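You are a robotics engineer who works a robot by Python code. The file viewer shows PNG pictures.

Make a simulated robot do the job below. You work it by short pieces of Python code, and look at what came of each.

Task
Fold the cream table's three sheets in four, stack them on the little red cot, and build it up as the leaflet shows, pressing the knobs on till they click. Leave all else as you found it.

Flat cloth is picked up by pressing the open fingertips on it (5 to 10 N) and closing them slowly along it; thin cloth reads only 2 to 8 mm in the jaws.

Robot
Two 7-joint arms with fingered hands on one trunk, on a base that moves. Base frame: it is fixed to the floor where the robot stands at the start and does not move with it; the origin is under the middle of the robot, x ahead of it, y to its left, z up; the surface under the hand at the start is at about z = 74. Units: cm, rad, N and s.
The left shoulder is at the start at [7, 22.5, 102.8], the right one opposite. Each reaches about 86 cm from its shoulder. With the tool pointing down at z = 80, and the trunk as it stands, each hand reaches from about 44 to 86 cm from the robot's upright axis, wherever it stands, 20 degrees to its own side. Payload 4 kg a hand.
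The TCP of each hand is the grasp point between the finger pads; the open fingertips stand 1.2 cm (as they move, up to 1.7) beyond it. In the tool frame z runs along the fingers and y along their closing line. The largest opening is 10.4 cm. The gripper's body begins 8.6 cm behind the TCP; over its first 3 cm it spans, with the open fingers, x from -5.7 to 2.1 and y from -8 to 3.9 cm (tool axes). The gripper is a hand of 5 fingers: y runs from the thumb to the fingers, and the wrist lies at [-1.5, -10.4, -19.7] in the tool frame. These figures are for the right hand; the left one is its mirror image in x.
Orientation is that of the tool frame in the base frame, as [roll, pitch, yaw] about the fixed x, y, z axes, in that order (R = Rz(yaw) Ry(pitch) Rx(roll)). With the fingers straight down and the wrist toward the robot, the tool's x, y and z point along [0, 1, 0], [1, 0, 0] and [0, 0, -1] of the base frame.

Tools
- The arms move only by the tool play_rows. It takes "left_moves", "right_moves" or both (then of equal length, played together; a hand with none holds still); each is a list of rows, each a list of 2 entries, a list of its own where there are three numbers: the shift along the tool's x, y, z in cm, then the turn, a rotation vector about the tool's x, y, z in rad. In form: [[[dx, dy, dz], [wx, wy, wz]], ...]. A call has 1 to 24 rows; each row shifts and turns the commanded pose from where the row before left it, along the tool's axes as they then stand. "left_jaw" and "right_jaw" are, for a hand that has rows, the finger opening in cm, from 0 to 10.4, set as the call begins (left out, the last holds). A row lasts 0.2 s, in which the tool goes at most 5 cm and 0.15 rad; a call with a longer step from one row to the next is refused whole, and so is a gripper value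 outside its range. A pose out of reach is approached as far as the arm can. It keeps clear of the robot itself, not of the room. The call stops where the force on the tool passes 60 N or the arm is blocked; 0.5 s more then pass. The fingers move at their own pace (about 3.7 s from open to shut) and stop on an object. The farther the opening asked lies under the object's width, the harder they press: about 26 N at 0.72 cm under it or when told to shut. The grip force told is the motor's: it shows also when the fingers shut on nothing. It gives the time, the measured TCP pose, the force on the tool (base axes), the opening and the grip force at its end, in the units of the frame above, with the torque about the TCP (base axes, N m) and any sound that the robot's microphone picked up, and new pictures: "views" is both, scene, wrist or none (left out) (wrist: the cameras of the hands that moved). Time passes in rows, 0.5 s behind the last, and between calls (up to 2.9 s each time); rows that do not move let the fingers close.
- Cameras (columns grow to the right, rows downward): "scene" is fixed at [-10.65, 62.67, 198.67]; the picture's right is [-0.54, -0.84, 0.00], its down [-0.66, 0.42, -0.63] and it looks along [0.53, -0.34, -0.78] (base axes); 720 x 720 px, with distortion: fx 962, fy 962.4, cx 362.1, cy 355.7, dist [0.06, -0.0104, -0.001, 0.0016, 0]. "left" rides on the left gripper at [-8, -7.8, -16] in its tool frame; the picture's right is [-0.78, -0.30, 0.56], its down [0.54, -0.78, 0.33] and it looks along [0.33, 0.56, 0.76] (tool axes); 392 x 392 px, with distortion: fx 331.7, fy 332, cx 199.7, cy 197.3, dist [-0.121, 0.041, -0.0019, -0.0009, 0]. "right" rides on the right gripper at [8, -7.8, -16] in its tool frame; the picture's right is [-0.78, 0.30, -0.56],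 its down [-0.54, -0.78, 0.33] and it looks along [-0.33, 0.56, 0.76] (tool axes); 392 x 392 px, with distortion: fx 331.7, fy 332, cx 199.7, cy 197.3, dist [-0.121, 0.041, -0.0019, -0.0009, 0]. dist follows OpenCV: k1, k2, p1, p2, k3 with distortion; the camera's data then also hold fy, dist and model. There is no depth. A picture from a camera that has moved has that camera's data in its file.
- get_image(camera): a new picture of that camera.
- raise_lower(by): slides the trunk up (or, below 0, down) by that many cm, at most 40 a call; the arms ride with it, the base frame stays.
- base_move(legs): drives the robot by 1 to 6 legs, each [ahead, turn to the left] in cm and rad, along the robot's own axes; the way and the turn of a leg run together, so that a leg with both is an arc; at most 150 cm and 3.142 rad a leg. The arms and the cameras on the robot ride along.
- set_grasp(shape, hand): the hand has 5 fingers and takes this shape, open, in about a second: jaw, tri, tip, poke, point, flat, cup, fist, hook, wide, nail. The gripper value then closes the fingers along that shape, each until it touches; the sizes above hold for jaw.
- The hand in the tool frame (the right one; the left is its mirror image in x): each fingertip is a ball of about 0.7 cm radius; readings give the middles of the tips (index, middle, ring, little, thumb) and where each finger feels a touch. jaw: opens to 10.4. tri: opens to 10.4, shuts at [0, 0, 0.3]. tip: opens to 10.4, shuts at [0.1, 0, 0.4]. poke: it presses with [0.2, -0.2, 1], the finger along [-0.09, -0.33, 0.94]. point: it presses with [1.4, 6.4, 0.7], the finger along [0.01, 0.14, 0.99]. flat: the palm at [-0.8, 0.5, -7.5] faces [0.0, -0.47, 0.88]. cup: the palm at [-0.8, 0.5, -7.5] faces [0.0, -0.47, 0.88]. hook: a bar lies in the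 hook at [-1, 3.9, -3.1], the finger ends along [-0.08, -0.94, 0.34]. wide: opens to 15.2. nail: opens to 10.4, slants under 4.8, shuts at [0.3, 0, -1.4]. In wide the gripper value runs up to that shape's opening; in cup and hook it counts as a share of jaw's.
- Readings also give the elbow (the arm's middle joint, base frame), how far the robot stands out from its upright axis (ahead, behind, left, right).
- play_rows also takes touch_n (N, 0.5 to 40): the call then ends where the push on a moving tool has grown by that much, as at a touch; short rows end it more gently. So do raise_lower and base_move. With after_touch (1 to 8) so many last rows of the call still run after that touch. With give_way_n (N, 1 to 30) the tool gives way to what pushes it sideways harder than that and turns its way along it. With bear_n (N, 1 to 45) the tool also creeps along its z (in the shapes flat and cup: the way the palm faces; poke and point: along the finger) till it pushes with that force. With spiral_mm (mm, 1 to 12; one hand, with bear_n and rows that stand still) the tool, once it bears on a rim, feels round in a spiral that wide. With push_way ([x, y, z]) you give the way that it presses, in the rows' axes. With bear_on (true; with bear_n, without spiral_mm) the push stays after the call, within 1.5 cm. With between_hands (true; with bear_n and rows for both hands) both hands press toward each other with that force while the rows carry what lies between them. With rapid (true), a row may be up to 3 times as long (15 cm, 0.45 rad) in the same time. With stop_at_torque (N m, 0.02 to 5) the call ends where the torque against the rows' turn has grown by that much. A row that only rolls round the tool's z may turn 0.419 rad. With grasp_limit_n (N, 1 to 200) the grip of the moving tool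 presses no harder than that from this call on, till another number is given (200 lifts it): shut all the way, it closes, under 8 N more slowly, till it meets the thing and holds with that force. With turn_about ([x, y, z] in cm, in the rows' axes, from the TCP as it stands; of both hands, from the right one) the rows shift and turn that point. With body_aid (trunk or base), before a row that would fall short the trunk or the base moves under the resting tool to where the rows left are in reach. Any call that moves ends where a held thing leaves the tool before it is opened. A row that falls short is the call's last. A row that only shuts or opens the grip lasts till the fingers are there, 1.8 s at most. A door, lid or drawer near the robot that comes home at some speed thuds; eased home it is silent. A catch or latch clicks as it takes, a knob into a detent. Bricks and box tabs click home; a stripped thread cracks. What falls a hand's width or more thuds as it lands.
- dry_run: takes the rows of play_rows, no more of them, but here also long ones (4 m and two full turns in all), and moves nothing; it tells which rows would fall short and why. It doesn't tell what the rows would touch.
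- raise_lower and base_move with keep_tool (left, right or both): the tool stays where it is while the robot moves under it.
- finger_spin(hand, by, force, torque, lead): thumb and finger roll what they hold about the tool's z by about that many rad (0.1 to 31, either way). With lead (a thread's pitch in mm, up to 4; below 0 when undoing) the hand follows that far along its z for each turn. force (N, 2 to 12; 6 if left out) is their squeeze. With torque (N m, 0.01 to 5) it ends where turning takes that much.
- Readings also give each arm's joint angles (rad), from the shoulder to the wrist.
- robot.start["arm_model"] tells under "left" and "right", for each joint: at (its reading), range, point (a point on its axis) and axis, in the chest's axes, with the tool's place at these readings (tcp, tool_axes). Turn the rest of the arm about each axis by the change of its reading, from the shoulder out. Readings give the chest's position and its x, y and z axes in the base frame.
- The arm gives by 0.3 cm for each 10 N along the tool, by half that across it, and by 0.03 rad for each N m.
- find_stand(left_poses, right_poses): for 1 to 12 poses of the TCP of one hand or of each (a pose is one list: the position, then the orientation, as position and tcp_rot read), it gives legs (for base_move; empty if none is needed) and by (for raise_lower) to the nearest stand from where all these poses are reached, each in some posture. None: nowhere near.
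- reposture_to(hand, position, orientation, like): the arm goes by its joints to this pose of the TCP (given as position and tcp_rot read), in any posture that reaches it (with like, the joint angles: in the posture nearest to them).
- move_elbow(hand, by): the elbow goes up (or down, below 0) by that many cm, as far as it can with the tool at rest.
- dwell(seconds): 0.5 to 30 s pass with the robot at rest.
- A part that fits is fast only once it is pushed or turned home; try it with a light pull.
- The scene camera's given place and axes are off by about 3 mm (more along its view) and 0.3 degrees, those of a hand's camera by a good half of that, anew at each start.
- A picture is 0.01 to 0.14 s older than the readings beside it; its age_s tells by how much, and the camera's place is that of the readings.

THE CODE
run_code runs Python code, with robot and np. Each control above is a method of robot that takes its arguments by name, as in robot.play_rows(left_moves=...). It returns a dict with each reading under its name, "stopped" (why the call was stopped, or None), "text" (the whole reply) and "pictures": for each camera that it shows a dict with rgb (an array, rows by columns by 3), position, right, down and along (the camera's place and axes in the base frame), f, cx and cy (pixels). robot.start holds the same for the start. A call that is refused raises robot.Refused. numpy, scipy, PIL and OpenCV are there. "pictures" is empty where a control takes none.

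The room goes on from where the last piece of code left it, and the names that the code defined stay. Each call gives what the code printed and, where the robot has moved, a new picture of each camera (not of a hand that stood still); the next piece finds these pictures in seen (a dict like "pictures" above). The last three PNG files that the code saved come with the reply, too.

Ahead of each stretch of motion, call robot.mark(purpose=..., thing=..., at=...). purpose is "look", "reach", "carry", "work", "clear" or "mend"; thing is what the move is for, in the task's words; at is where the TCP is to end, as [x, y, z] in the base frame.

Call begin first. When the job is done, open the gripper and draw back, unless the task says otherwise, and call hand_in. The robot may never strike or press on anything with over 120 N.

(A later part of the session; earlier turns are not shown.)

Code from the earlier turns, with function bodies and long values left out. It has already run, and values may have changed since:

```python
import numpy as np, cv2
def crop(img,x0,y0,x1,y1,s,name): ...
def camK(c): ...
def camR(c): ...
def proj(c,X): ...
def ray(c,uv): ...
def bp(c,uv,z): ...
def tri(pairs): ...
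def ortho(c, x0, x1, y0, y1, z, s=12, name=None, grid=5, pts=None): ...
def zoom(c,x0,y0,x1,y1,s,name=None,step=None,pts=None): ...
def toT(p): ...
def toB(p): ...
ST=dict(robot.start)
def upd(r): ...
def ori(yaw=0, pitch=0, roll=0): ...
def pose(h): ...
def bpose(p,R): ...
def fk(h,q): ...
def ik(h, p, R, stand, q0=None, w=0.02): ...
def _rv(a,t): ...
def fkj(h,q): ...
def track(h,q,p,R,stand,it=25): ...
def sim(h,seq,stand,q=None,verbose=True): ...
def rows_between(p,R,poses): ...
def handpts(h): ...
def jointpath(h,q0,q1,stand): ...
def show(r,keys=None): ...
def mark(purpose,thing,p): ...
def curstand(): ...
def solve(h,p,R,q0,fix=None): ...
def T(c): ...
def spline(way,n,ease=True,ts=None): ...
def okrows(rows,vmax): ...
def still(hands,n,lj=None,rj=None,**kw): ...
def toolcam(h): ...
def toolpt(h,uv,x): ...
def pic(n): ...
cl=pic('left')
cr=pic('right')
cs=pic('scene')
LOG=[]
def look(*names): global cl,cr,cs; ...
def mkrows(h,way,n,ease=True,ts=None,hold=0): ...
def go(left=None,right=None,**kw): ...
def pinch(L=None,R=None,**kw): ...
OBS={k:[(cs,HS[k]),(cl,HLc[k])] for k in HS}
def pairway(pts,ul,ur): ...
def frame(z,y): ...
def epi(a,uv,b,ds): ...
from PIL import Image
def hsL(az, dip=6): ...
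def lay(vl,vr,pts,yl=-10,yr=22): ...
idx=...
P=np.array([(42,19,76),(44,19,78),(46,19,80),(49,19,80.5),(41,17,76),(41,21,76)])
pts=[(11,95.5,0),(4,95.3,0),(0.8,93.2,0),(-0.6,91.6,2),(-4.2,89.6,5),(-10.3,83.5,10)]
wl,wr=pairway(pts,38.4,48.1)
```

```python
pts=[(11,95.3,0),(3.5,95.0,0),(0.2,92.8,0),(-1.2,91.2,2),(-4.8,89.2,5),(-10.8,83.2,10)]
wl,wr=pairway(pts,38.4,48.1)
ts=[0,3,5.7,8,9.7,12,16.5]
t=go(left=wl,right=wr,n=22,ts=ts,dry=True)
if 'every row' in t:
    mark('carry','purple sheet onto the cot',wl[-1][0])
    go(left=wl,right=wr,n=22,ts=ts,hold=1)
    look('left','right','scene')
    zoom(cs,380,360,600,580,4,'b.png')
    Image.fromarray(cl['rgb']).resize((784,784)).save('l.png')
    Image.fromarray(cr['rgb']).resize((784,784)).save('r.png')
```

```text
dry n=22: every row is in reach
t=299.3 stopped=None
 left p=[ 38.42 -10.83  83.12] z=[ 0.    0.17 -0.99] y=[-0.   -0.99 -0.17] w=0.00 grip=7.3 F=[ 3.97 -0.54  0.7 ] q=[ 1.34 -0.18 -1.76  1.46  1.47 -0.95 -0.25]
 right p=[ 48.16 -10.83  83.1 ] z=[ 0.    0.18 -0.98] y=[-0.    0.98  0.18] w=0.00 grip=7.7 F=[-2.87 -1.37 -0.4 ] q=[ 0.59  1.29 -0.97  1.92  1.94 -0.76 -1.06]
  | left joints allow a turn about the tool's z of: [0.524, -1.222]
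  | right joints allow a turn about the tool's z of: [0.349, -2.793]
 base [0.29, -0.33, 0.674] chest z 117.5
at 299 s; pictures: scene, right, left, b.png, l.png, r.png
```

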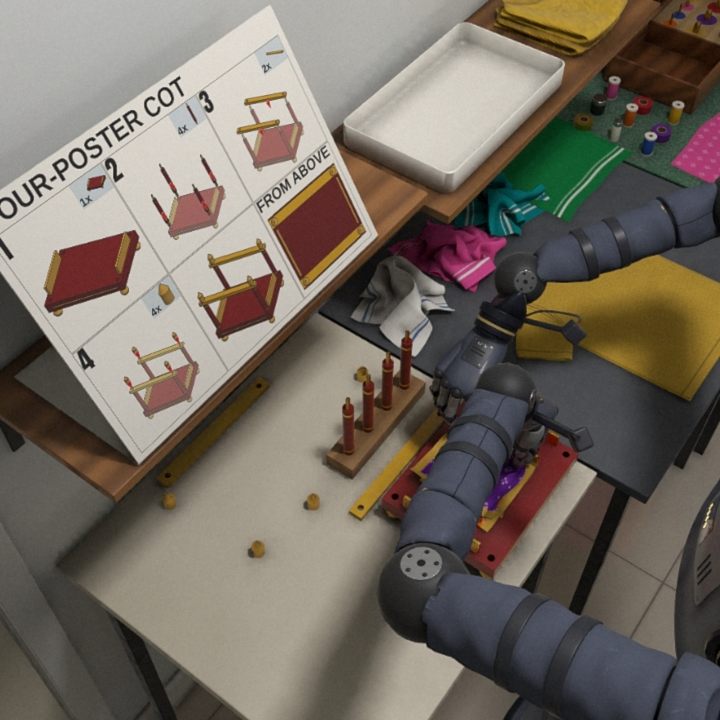

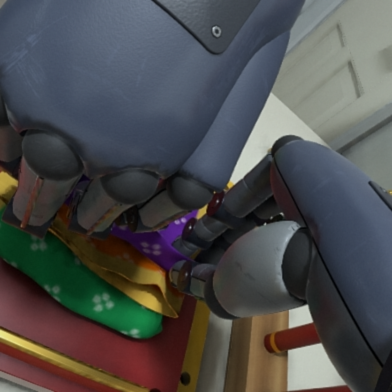

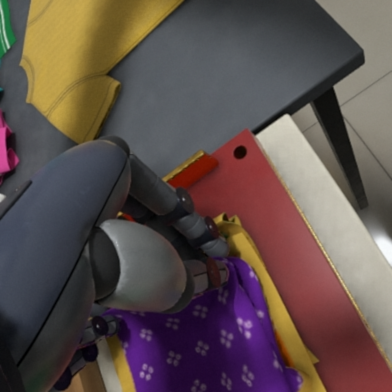

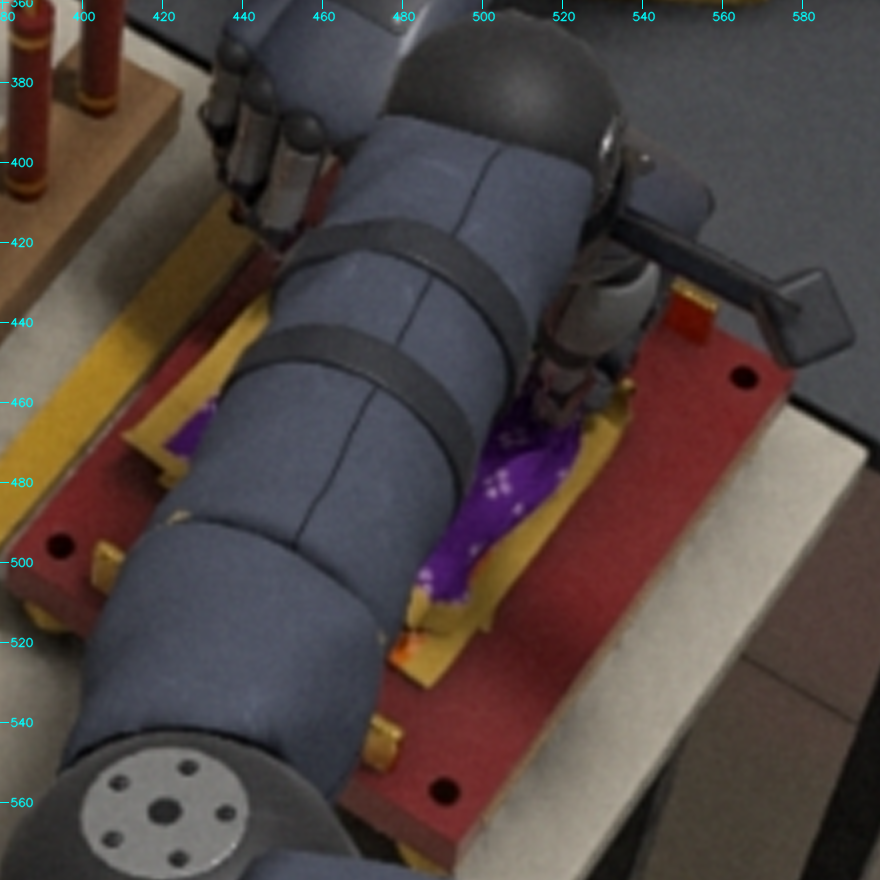

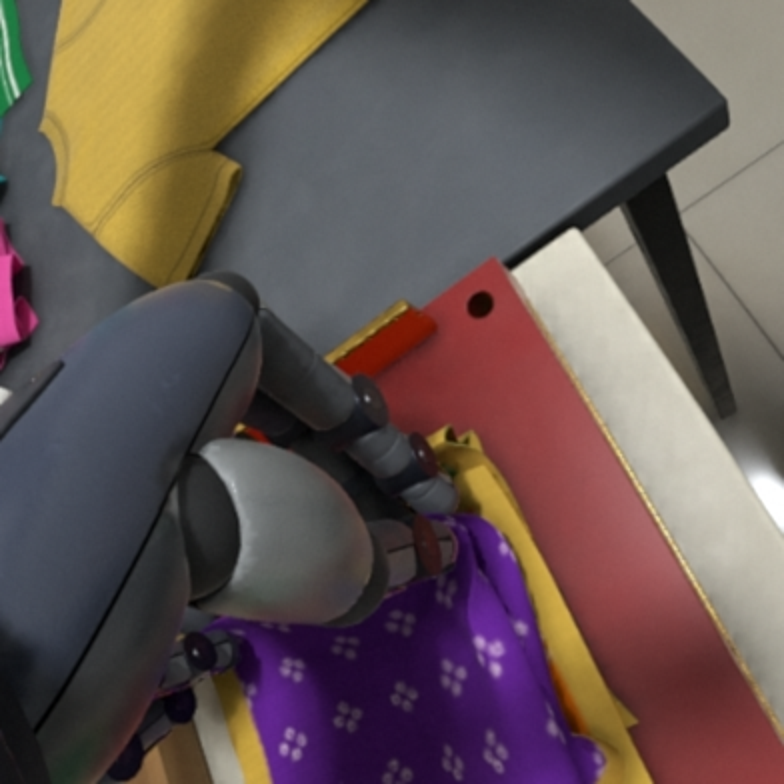

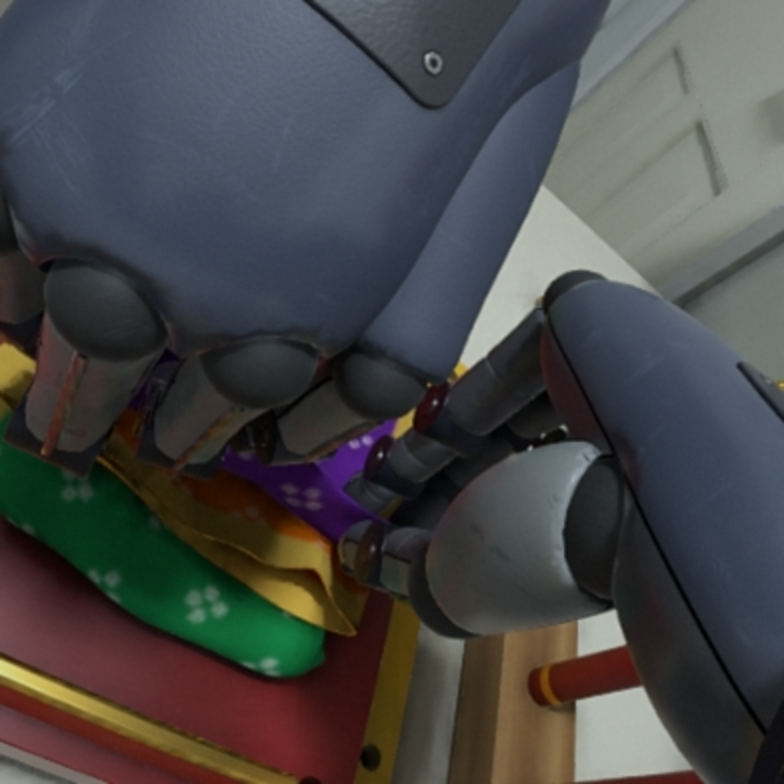

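```python
print(bp(cs,np.array([(411,468),(484,514),(496,515),(420,480)]),81.5))
print(tri([(cs,(496,510)),(cl,(300,380))]))
ortho(cs,28,58,-23,9,81.4,26,'b.png');ortho(cl,28,58,-23,9,81.6,26,'l.png')
```

```text
[[50.74 -0.72 81.5 ]
 [38.43 -0.67 81.5 ]
 [37.03 -1.53 81.5 ]
 [48.58  0.15 81.5 ]]
(array([37.58, -2.72, 80.51]), [0.08, 0.08])
at 299 s; pictures: b.png, l.png
```

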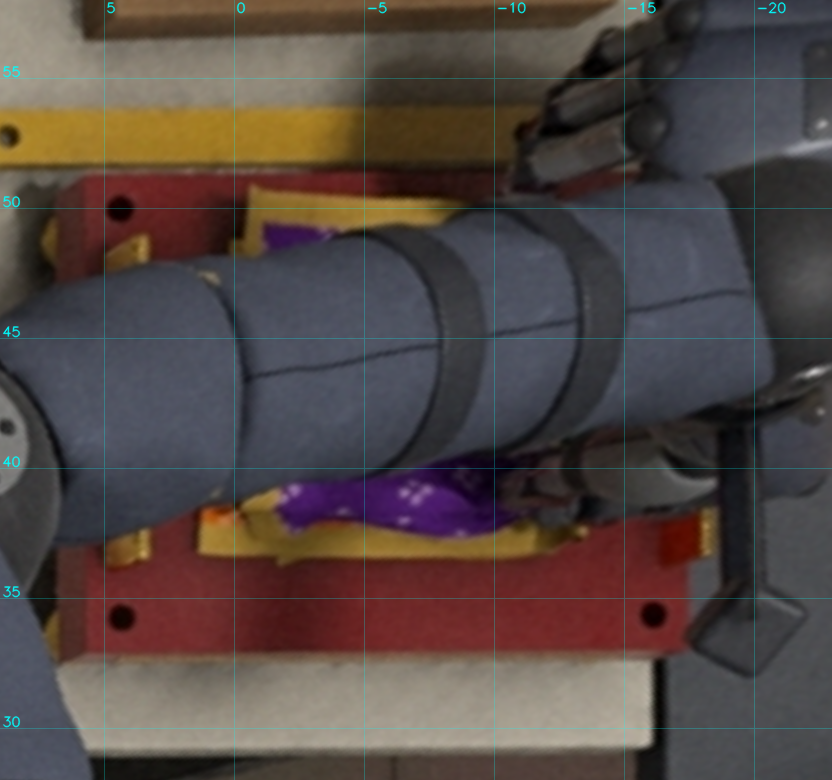

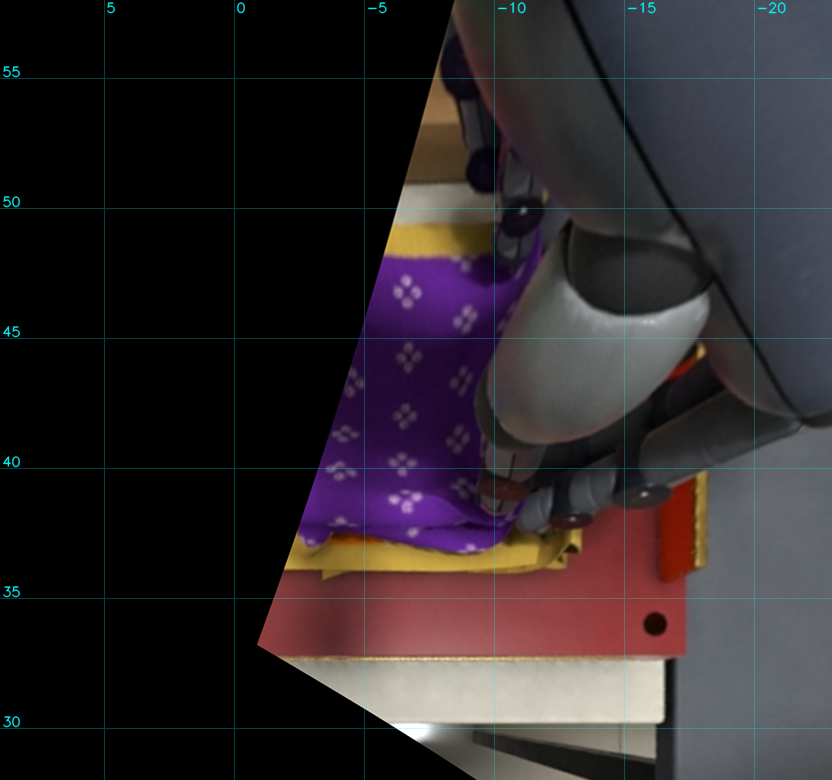

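```python
pl,Rl=pose('left');pr,Rr=pose('right')
d=np.array([0,-.7,0])
wl=[(pl+d+np.array([-.3,-.3,4]),ori(-90,-8)),((37.5,-6,95),ori(-80,0)),((42,13,99),ori(-40,5))]
wr=[(pr+d+np.array([.3,-.3,4]),ori(90,8)),((50,-13,94),ori(75,0)),((55,-15,98),ori(25,0))]
t=go(left=wl,right=wr,n=14,dry=True)
sim('left',wl,curstand());sim('right',wr,curstand())
if 'every row' in t:
    mark('clear','purple sheet',wr[-1][0])
    go(left=[(pl+d,Rl)],right=[(pr+d,Rr)],n=5,lj=3.0,rj=3.0,quiet=True)
    go(left=wl,right=wr,n=14,hold=1)
    look('left','right','scene')
    ortho(cs,28,58,-23,9,81.8,26,'b.png')
    Image.fromarray(cl['rgb']).resize((784,784)).save('l.png')
    Image.fromarray(cr['rgb']).resize((784,784)).save('r.png')
```

```text
dry n=14: every row is in reach
left [ 38.12 -11.83  87.12] err 0.0 mg 0.23 [ 1.22 -0.17 -1.53  1.5   1.34 -1.15 -0.25] elb [ 30.86  25.52 106.49]
left (37.5, -6, 95) err 0.0 mg 0.49 [ 1.31  0.09 -1.42  1.84  1.35 -1.11  0.  ] elb [ 29.95  34.29 109.41]
left (42, 13, 99) err 0.0 mg 0.36 [ 1.33  0.64 -1.3   2.15  1.14 -1.13  0.51] elb [ 19.88  49.06 111.5 ]
right [ 48.46 -11.83  87.1 ] err 0.0 mg 0.54 [ 0.51  1.31 -0.76  1.97  1.88 -0.89 -0.95] elb [ 29.06 -47.43 109.69]
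right (50, -13, 94) err 0.0 mg 0.42 [ 0.66  1.36 -0.69  2.09  1.65 -1.04 -0.4 ] elb [ 29.45 -47.74 111.88]
right (55, -15, 98) err 0.0 mg 0.31 [ 0.82  1.33 -0.74  2.2   1.09 -1.24  0.7 ] elb [ 30.66 -47.15 112.47]
t=304.2 stopped=None
 left p=[42.06 12.92 99.13] z=[ 0.07 -0.05 -1.  ] y=[ 0.76 -0.64  0.09] w=3.00 grip=0.0 F=[ 0.08 -0.35  1.6 ] q=[ 1.35  0.64 -1.32  2.15  1.14 -1.11  0.52]
 right p=[ 55.04 -15.03  97.96] z=[ 0.  0. -1.] y=[0.91 0.42 0.  ] w=2.85 grip=0.1 F=[ 1.07 -2.54 -1.2 ] q=[ 0.9   1.35 -0.83  2.2   1.09 -1.21  0.72]
  | left joints allow a turn about the tool's z of: [3.491, -2.269]
  | right joints allow a turn about the tool's z of: [2.443, -3.665]
 base [0.29, -0.33, 0.674] chest z 117.6
at 304 s; pictures: scene, right, left, b.png, l.png, r.png
```

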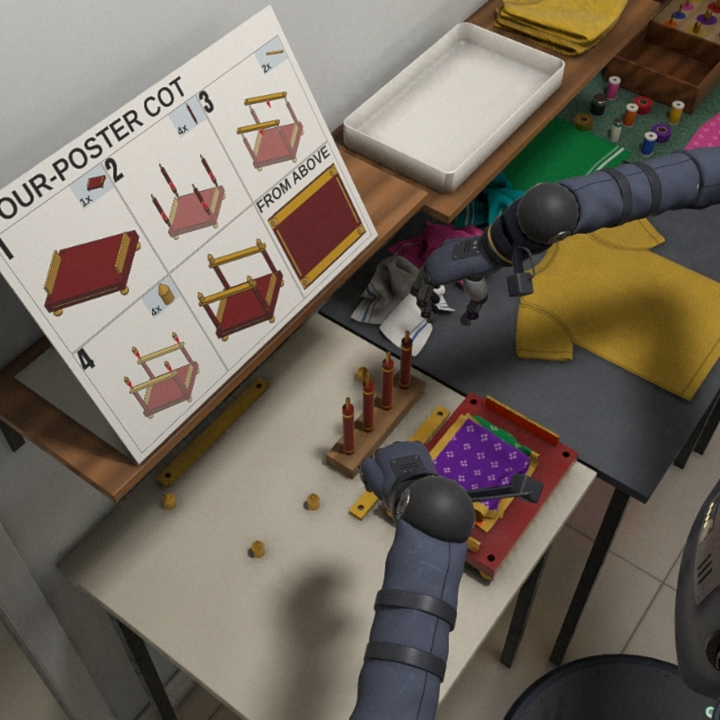

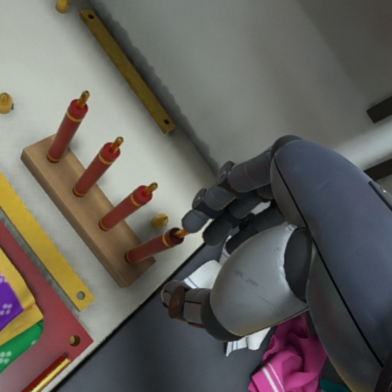

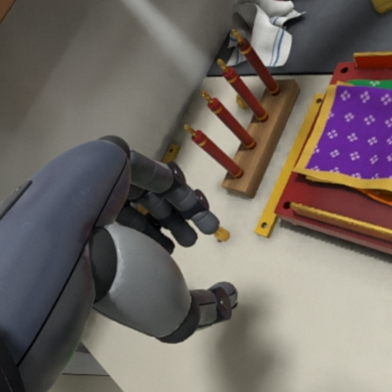

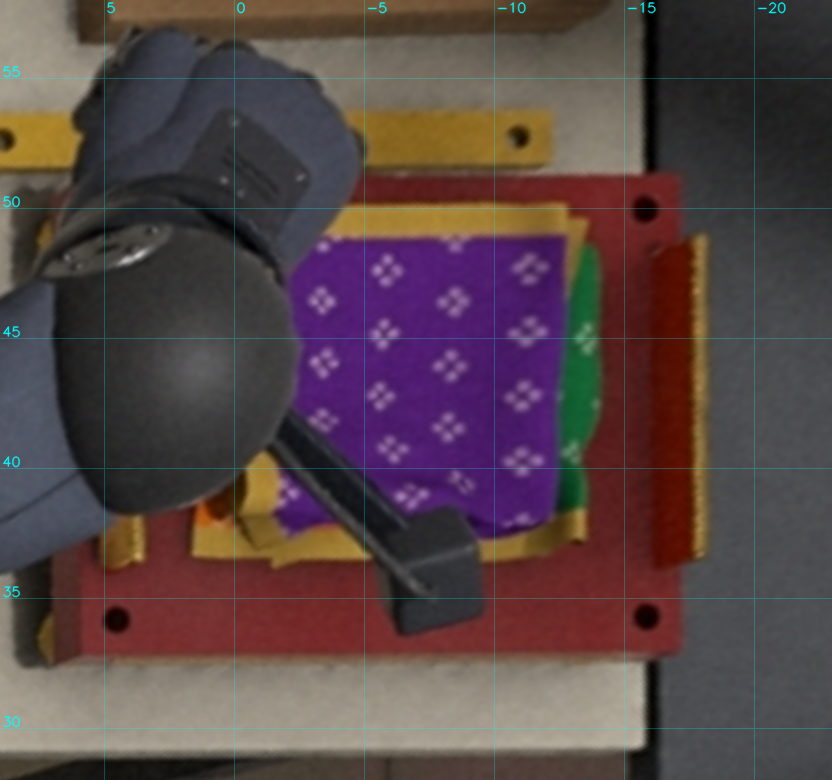

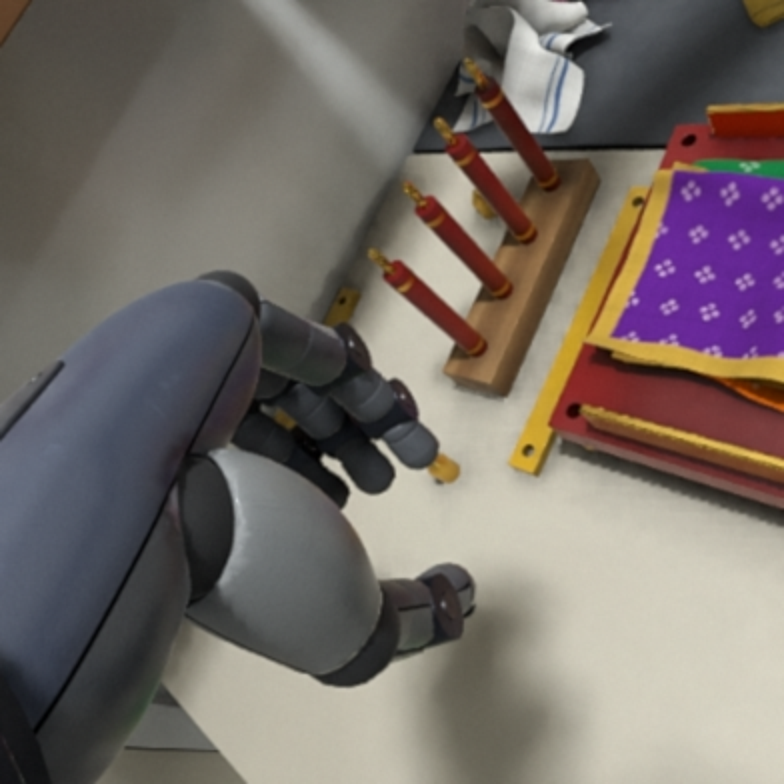

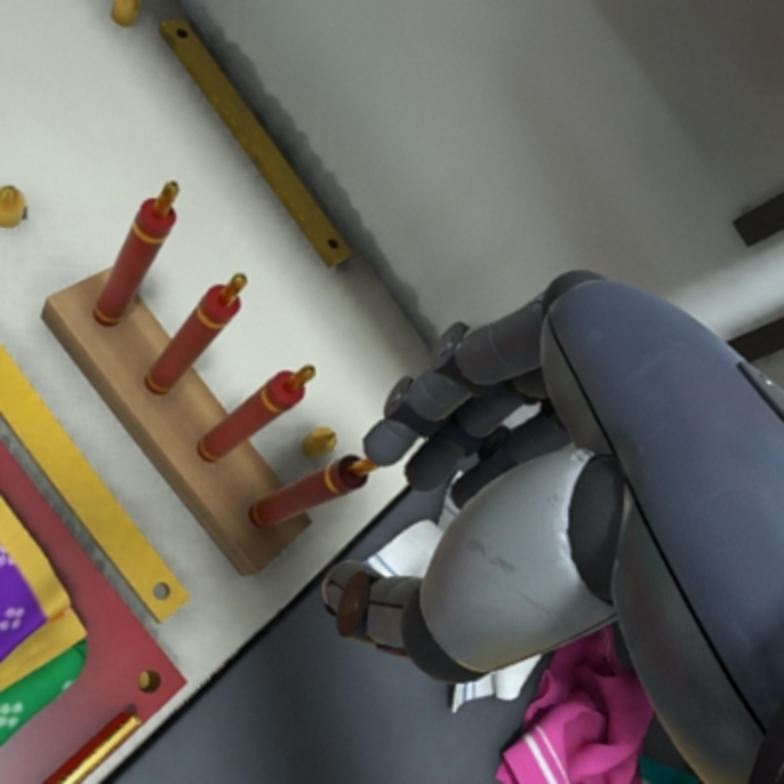

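```python
A0=dict(l=cl,r=cr,s=cs)
zoom(cr,10,75,210,285,5,'r.png');zoom(cl,170,15,370,245,4.5,'l.png');zoom(cs,315,315,455,485,6,'b.png')
```

```text
at 304 s; pictures: r.png, l.png, b.png
```

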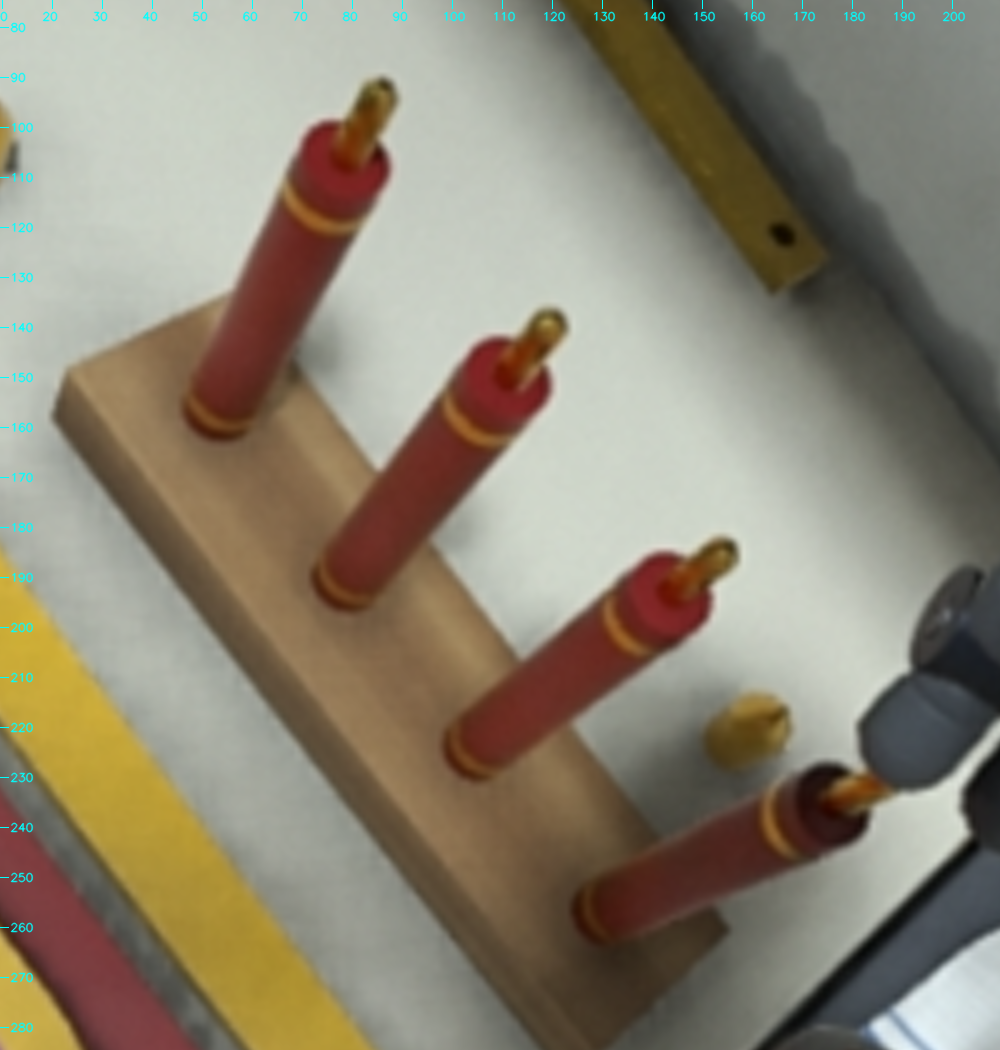

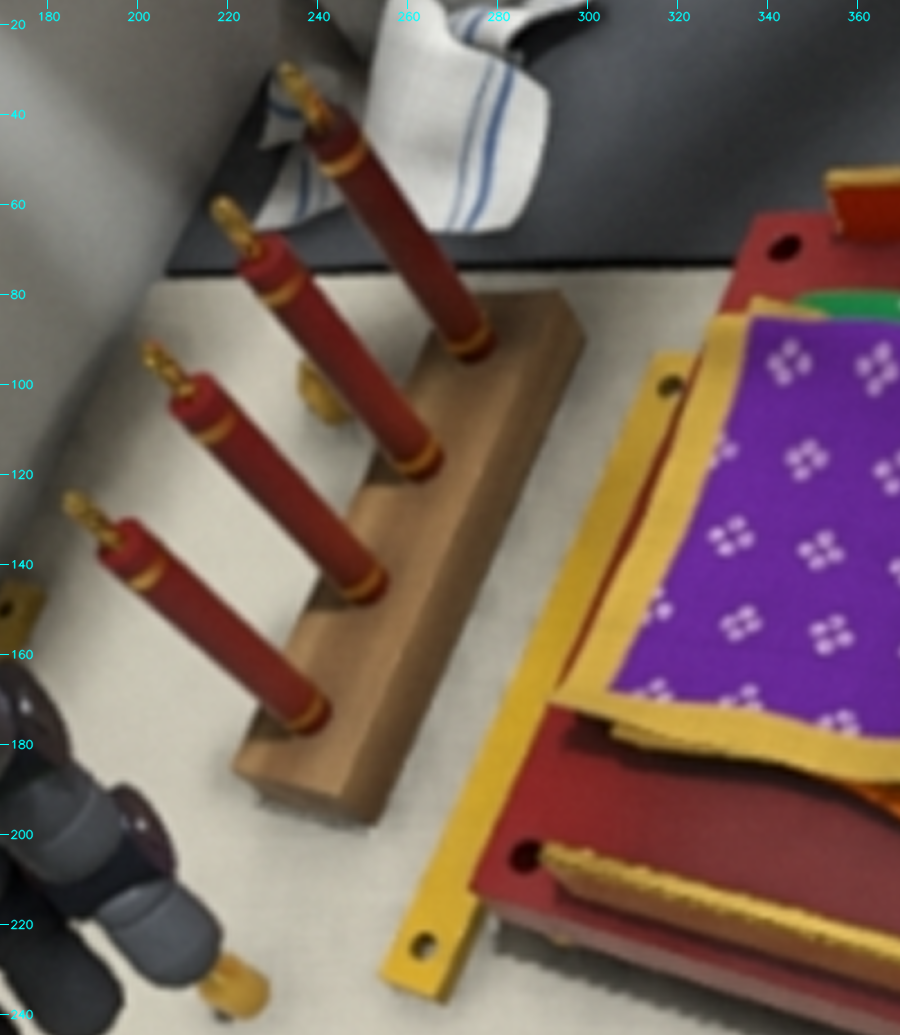

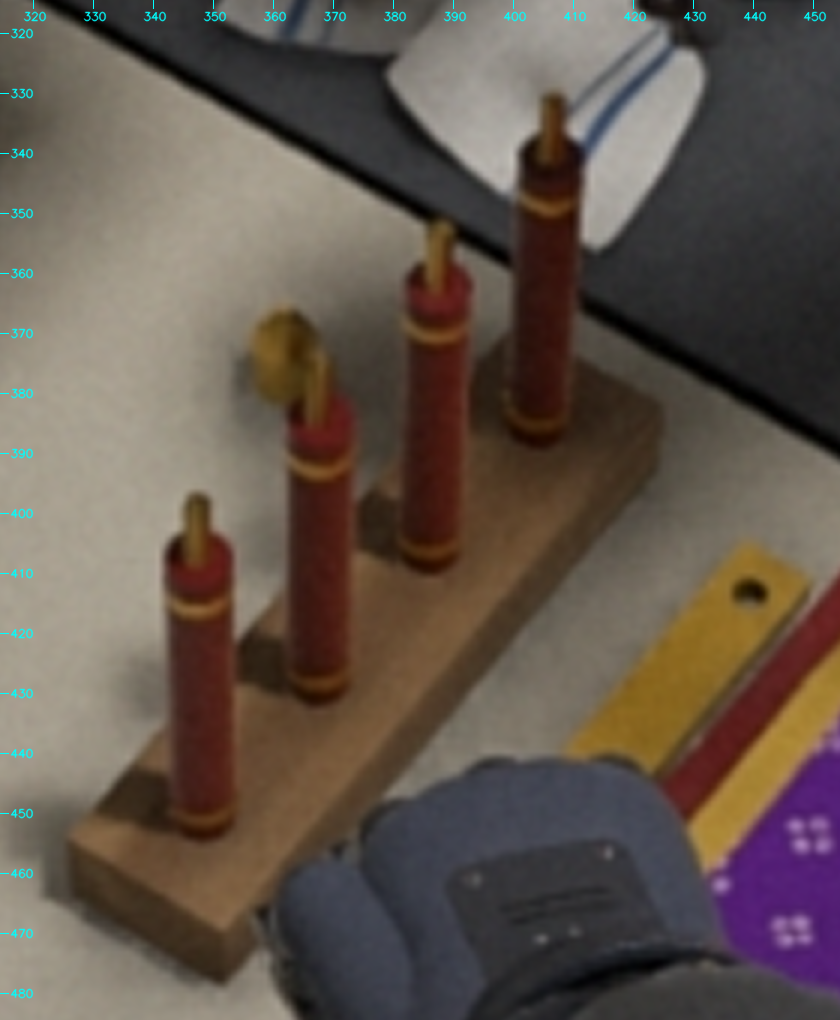

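```python
tipR=[(85.7,93.3),(119.5,139.3),(154,185),None];tipL=[(186,126),(203.3,93),(219,61),(233.5,31)];tipS=[(347.3,398.5),(367.5,374),(387.8,353),(406.7,331.8)]
shR=[(78.8,106.5),(110.5,150.5),(143,194),(175,235.5)];shL=[(195.5,135),(211,101),(226,70.5),(241,42)];shS=[(347.5,407),(367.8,383.5),(387.5,362),(406.3,340.5)]
btR=[(53,156),(78.5,190.5),(104.5,224.5),(130,256.5)];btL=[(238.5,174),(251,145),(263.5,117.5),(275,91)]
for i in range(4):
    if tipR[i]: print('tip',i,tri([(cr,tipR[i]),(cl,tipL[i])]),tri([(cr,tipR[i]),(cl,tipL[i]),(cs,tipS[i])]))
    print('sh',i,tri([(cr,shR[i]),(cl,shL[i])]),tri([(cr,shR[i]),(cl,shL[i]),(cs,shS[i])]))
    print('bt',i,tri([(cr,btR[i]),(cl,btL[i])]))
zoom(cr,40,270,130,370,9,'r.png')
print('FR',tri([(cr,(74.7,340.7)),(cl,(344,69.7))]),'rail hole',tri([(cr,(80.5,295.7)),(cl,(318.5,100.5))]))
for k in OBS: print(k,tri(OBS[k]),len(OBS[k]))
print(ST['right_fingertips'],ST['left_fingertips']);print([k for k in ST])
```

```text
tip 0 (array([61.1 , -0.09, 90.25]), [0.1, 0.1]) (array([61.37, -0.07, 90.09]), [0.13, 0.21, 0.19])
sh 0 (array([61.12, -0.06, 88.18]), [0.07, 0.07]) (array([61.37, -0.06, 88.04]), [0.13, 0.16, 0.2])
bt 0 (array([61.11,  0.07, 77.35]), [0.16, 0.16])
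tip 1 (array([61.18, -4.99, 90.2 ]), [0.13, 0.13]) (array([61.54, -5.08, 90.08]), [0.22, 0.27, 0.36])
sh 1 (array([61.02, -5.02, 88.47]), [0.0, 0.0]) (array([61.4 , -5.05, 88.23]), [0.22, 0.17, 0.28])
bt 1 (array([61.18, -4.89, 77.46]), [0.11, 0.11])
tip 2 (array([61.24, -9.91, 90.3 ]), [0.13, 0.13]) (array([ 61.57, -10.  ,  90.14]), [0.17, 0.24, 0.25])
sh 2 (array([61.12, -9.87, 88.48]), [0.01, 0.01]) (array([61.48, -9.95, 88.24]), [0.2, 0.14, 0.25])
bt 2 (array([61.28, -9.85, 77.45]), [0.13, 0.13])
sh 3 (array([ 61.18, -14.66,  88.49]), [0.07, 0.07]) (array([ 61.59, -14.84,  88.24]), [0.22, 0.2, 0.3])
bt 3 (array([ 61.29, -14.65,  77.7 ]), [0.18, 0.18])
FR (array([ 50.66, -17.52,  78.9 ]), [0.21, 0.21]) rail hole (array([ 54.69, -14.79,  75.41]), [0.19, 0.19])
FL (array([50.5 ,  3.23, 78.97]), [0.26, 0.34, 0.2, 0.05]) 4
FR (array([ 50.82, -17.6 ,  78.86]), [0.2, 0.37, 0.33]) 3
NR (array([ 34.66, -17.87,  78.71]), [0.24, 0.12, 0.12]) 3
NL (array([34.61,  2.97, 78.7 ]), [0.17, 0.09, 0.09]) 3
[[0.64, 2.15, 0.34], [-1.09, 2.18, 0.42], [-2.69, 2.18, 0.06], [-4.28, 2.48, -1.24], [-0.01, -2.39, 0.32]] [[-0.62, 2.2, 0.41], [1.07, 2.18, 0.37], [2.73, 2.24, 0.0], [4.22, 2.49, -1.18], [-0.01, -2.37, 0.31]]
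['stopped', 'text', 't', 'left_position', 'left_tcp_rot', 'left_contact_force', 'left_ft_torque', 'left_width', 'left_grip_force', 'left_shape', 'left_fingertips', 'left_joint angles', 'left_elbow', 'right_position', 'right_tcp_rot', 'right_contact_force', 'right_ft_torque', 'right_width', 'right_grip_force', 'right_shape', 'right_fingertips', 'right_joint angles', 'right_elbow', 'trunk travel left (down, up)', 'robot x, y, heading', 'stands out', 'chest position', 'chest axes', 'pictures', 'arm_model', "left joints allow a turn about the tool's z of", "right joints allow a turn about the tool's z of", 'left_mean force', 'left_still pressing with', 'right_mean force', 'right_still pressing with', 'stopped in row 6 (right hand)', 'right_touch', 'left_touch', 'right hand out of reach, approached as far as the arm can']
at 304 s; pictures: r.png
```

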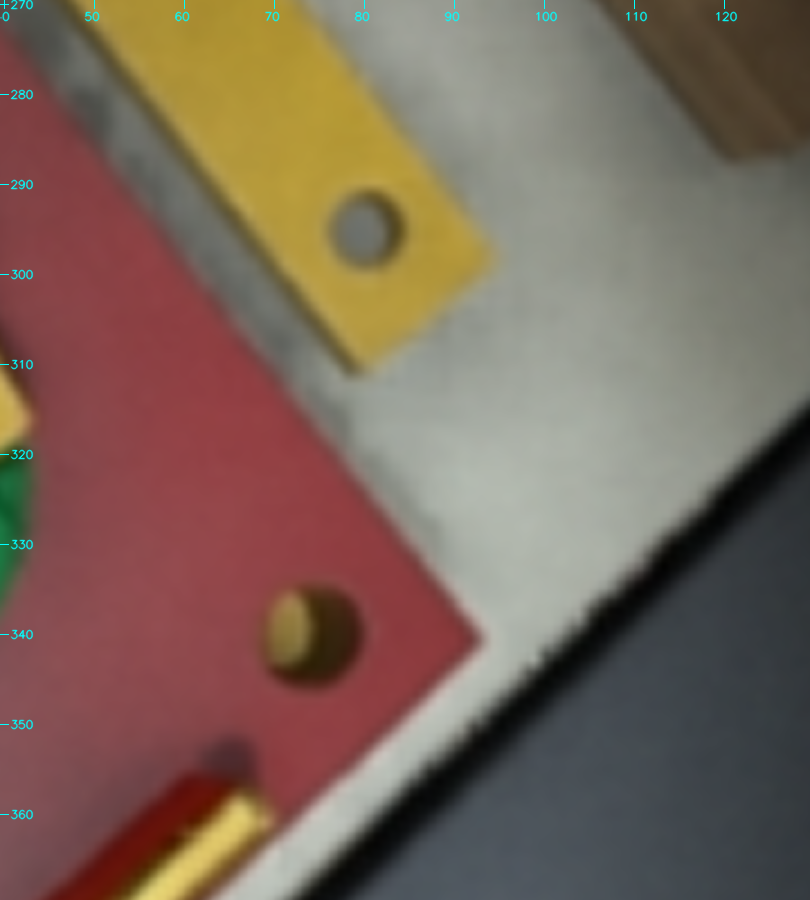

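```python
POST=[np.array(p) for p in((61.2,-0.07),(61.2,-5.0),(61.25,-9.9),(61.3,-14.7))]
def at_tool(xy,z,R,off=(0,0)): # TCP so that tool point (off) stands over xy
    return np.array([xy[0],xy[1],z])-R[:,0]*off[0]-R[:,1]*off[1]
RP=ori(20)
g=at_tool(POST[3],85.3,RP,(-.15,0))
wr=[(g+[-1.2,0,9.2],RP),(g+[0,0,5.5],RP),(g,RP)]
t=go(right=wr,n=10,dry=True)
if 'every row' in t:
    mark('reach','post 1',g)
    go(right=wr,n=10,hold=1)
    look('right','left')
    zoom(cr,80,160,280,360,4.5,'r.png');zoom(cl,170,0,370,200,4.5,'l.png')
```

```text
dry n=10: every row is in reach
t=306.6 stopped=None
 left p=[42.04 12.94 99.09] z=[ 0.07 -0.05 -1.  ] y=[ 0.76 -0.64  0.09] w=3.00 grip=0.0 F=[ 0.17 -0.39  1.1 ] q=[ 1.35  0.64 -1.32  2.15  1.14 -1.11  0.52]
 right p=[ 61.15 -14.49  85.26] z=[-0.   -0.01 -1.  ] y=[ 0.94  0.34 -0.01] w=2.85 grip=0.1 F=[-0.42 -1.12 -0.6 ] q=[ 0.76  1.16 -0.98  1.91  0.8  -1.01  0.77]
  | right joints allow a turn about the tool's z of: [2.443, -3.316]
 base [0.29, -0.33, 0.674] chest z 117.7
at 307 s; pictures: scene, right, r.png, l.png
```

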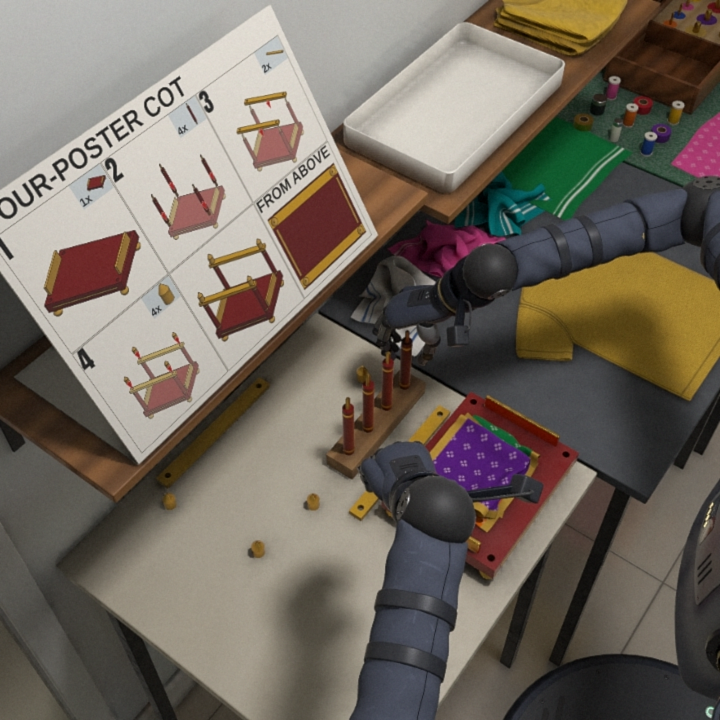

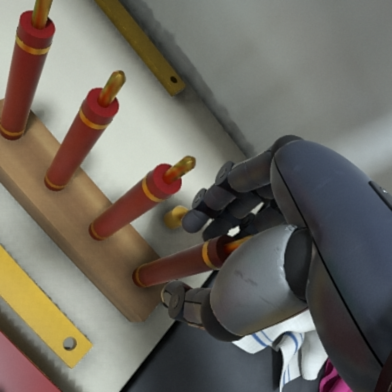

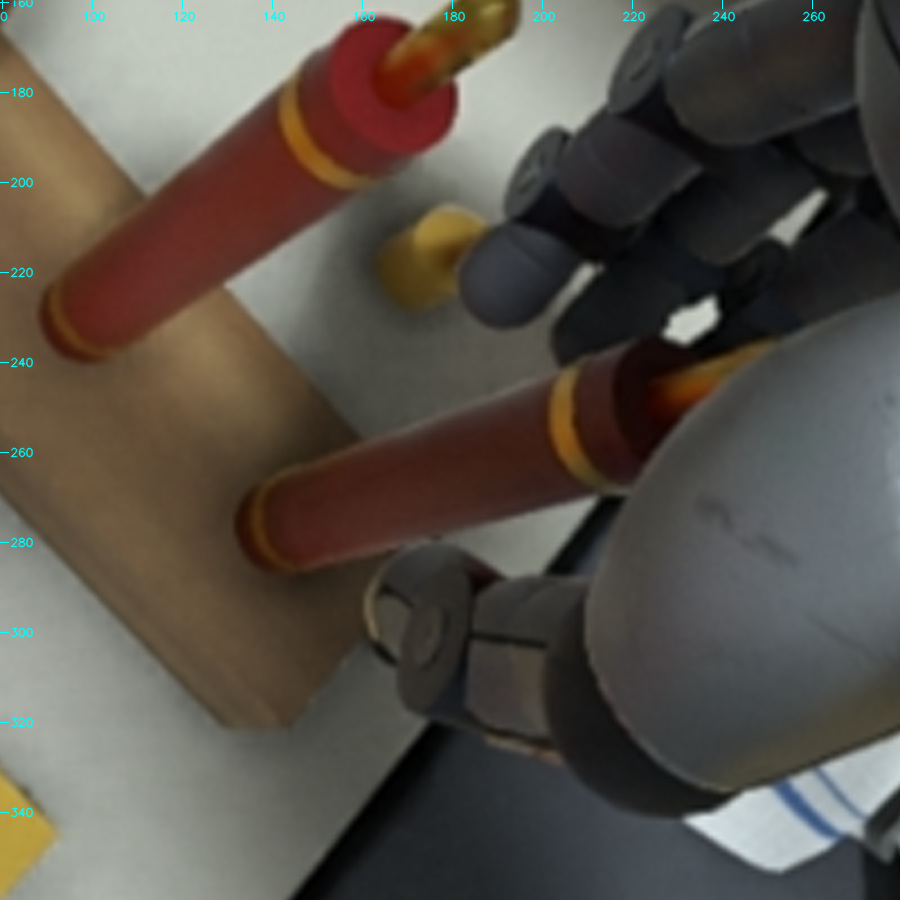

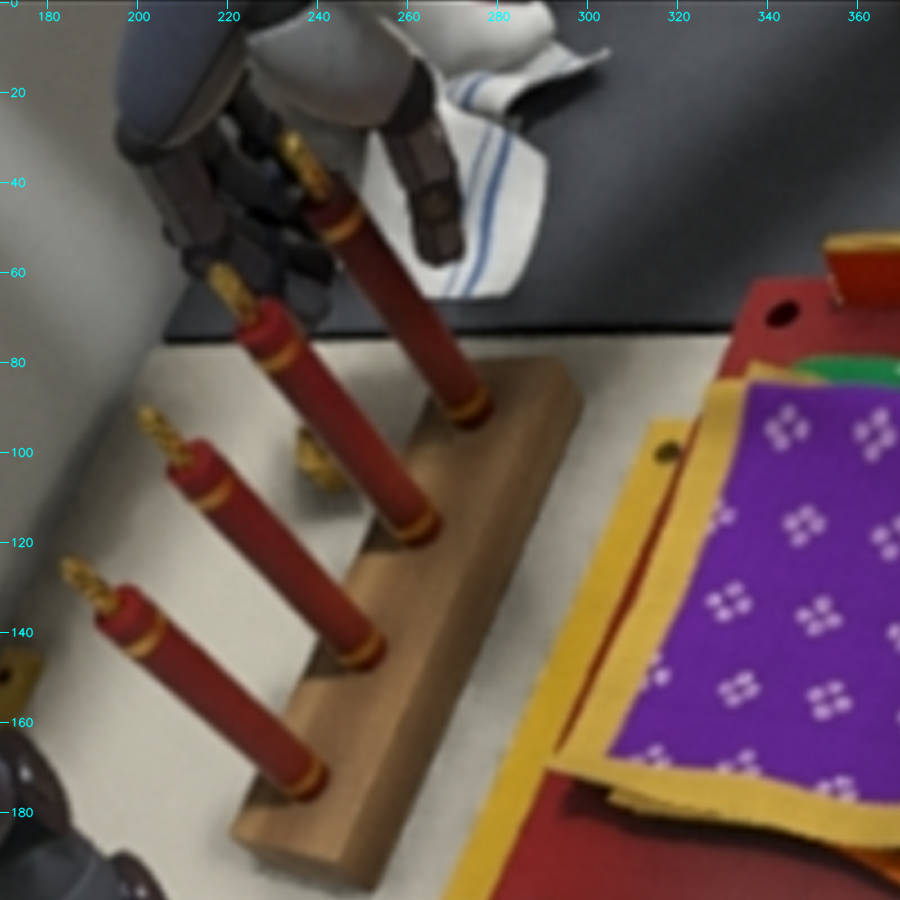

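```python
def circ(c,r,ax=(0,0,1),n=40):
    ax=np.array(ax,float);ax/=np.linalg.norm(ax);a=np.cross(ax,[1,0,0] if abs(ax[0])<.9 else [0,1,0]);a/=np.linalg.norm(a);b=np.cross(ax,a)
    t=np.linspace(0,2*np.pi,n);return np.array(c)+r*(np.outer(np.cos(t),a)+np.outer(np.sin(t),b))
def over(c,box,s,curves,name=None,col=(0,255,0),pts=None):
    im=zoom(c,*box,s,pts=pts)
    for cv_ in curves:
        uv=proj(c,np.array(cv_));P=((uv-np.array(box[:2])+.5)*s*16).astype(np.int32)
        cv2.polylines(im,[P],False,col,1,cv2.LINE_AA,4)
    if name: Image.fromarray(im).save(name)
    return im
def tipcurves(h,c):
    p,R=pose(h);return [circ(p+R@np.array(t),.7,p+R@np.array(t)-c['position']) for t in ST[h+'_fingertips']]
def postcurves(xy,z0=77.3): return [circ((*xy,z0),.8),circ((*xy,z0+11.1),.8),circ((*xy,z0+11.1),.3),circ((*xy,z0+12.8),.3)]
cv_=sum([postcurves(p) for p in POST],[])+tipcurves('right',cr)
over(cr,(0,0,260,340),3.2,cv_,'r.png')
A1=dict(r=cr,l=cl)
print(tri([(cr,(166.5,178)),(A0['r'],shR[2])]),tri([(cr,(99.5,229)),(A0['r'],btR[2])]))
```

```text
(array([61.39, -9.86, 88.03]), [0.01, 0.01]) (array([61.73, -9.79, 76.84]), [0.05, 0.05])
at 307 s; pictures: r.png
```

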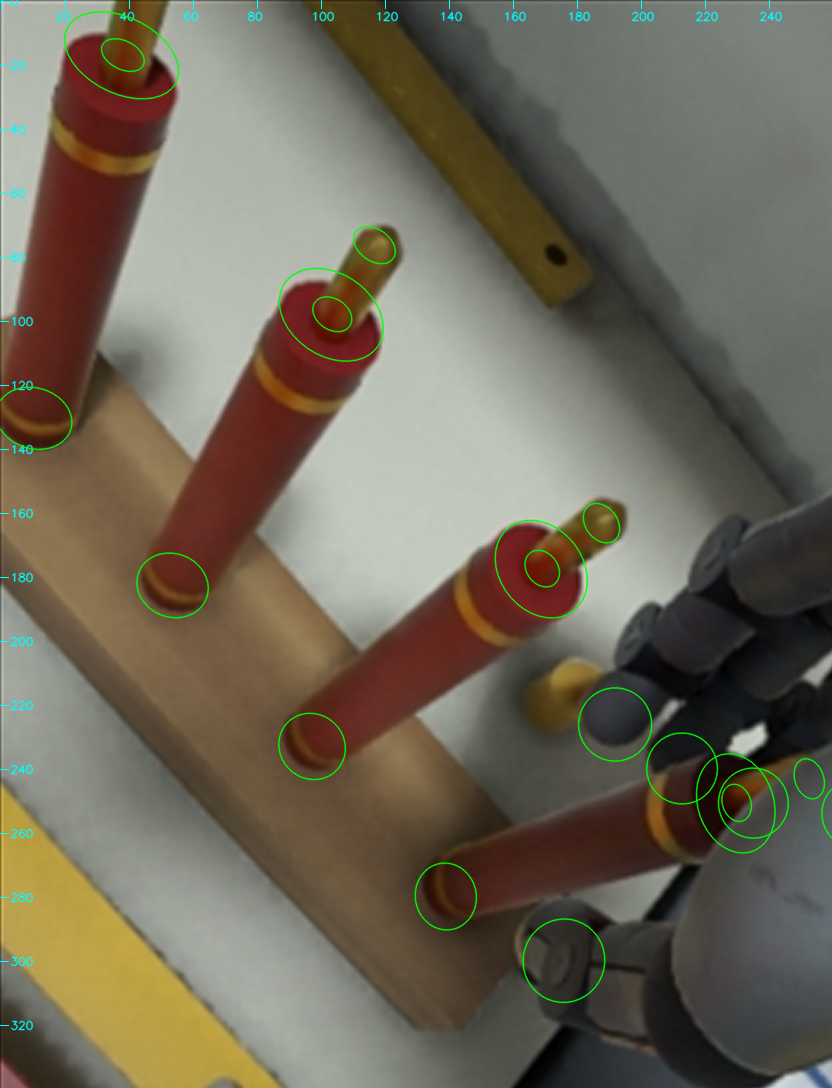

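```python
mark('reach','post 1',pose('right')[0])
still(['right'],6,rj=0,grasp_limit_n=200)
print(ST['right_fingertips'])
p,R=pose('right');G_P=dict(z=p[2])
mark('carry','post 1',p+[0,0,4])
go(right=[(p+[0,0,4.2],R)],n=5,hold=1)
print(ST['right_fingertips'])
look('right','left')
zoom(cr,80,180,240,340,5.5,'r.png');zoom(cl,200,0,320,120,7,'l.png')
```

```text
t=309.1 stopped=None
 left p=[42.04 12.94 99.09] z=[ 0.07 -0.05 -1.  ] y=[ 0.76 -0.64  0.09] w=3.00 grip=0.0 F=[ 0.14 -0.48  1.2 ] q=[ 1.35  0.64 -1.32  2.15  1.14 -1.11  0.52]
 right p=[ 61.17 -14.49  85.28] z=[-0.   -0.01 -1.  ] y=[ 0.94  0.34 -0.  ] w=0.00 grip=12.3 F=[ 0.09 -0.89 -0.6 ] q=[ 0.76  1.16 -0.98  1.91  0.8  -1.01  0.77]
  | left_mean force: [0.25, -0.4, 1.12]
  | right_mean force: [0.26, -0.94, -0.43]
  | right joints allow a turn about the tool's z of: [2.443, -3.316]
 base [0.29, -0.33, 0.674] chest z 117.7
[[0.58, 0.39, 0.39], [-1.05, 0.28, 0.26], [-2.8, 0.08, 0.17], [-4.25, 0.34, -1.25], [-0.1, -0.36, 0.26]]
t=310.2 stopped=stopped in row 4 (right hand): the held thing left the tool; the commanded pose is now the measured one
 left p=[42.02 12.94 99.1 ] z=[ 0.07 -0.05 -1.  ] y=[ 0.76 -0.64  0.09] w=3.00 grip=0.0 F=[ 0.05 -0.44  1.2 ] q=[ 1.35  0.64 -1.32  2.15  1.14 -1.11  0.52]
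 right p=[ 61.18 -14.5   88.47] z=[-0.   -0.01 -1.  ] y=[ 0.94  0.34 -0.  ] w=0.00 grip=25.9 F=[-0.78 -1.2  -0.5 ] q=[ 0.81  1.18 -0.95  1.94  0.86 -1.07  0.74]
  | right joints allow a turn about the tool's z of: [2.443, -3.316]
  | stopped in row 4 (right hand): the held thing left the tool; the commanded pose is now the measured one
 base [0.29, -0.33, 0.674] chest z 117.7
[[0.41, 0.4, 0.45], [-1.05, 0.28, 0.26], [-2.67, 0.26, 0.1], [-4.15, 0.7, -1.18], [-0.26, -0.23, 0.08]]
at 310 s; pictures: scene, right, r.png, l.png
```

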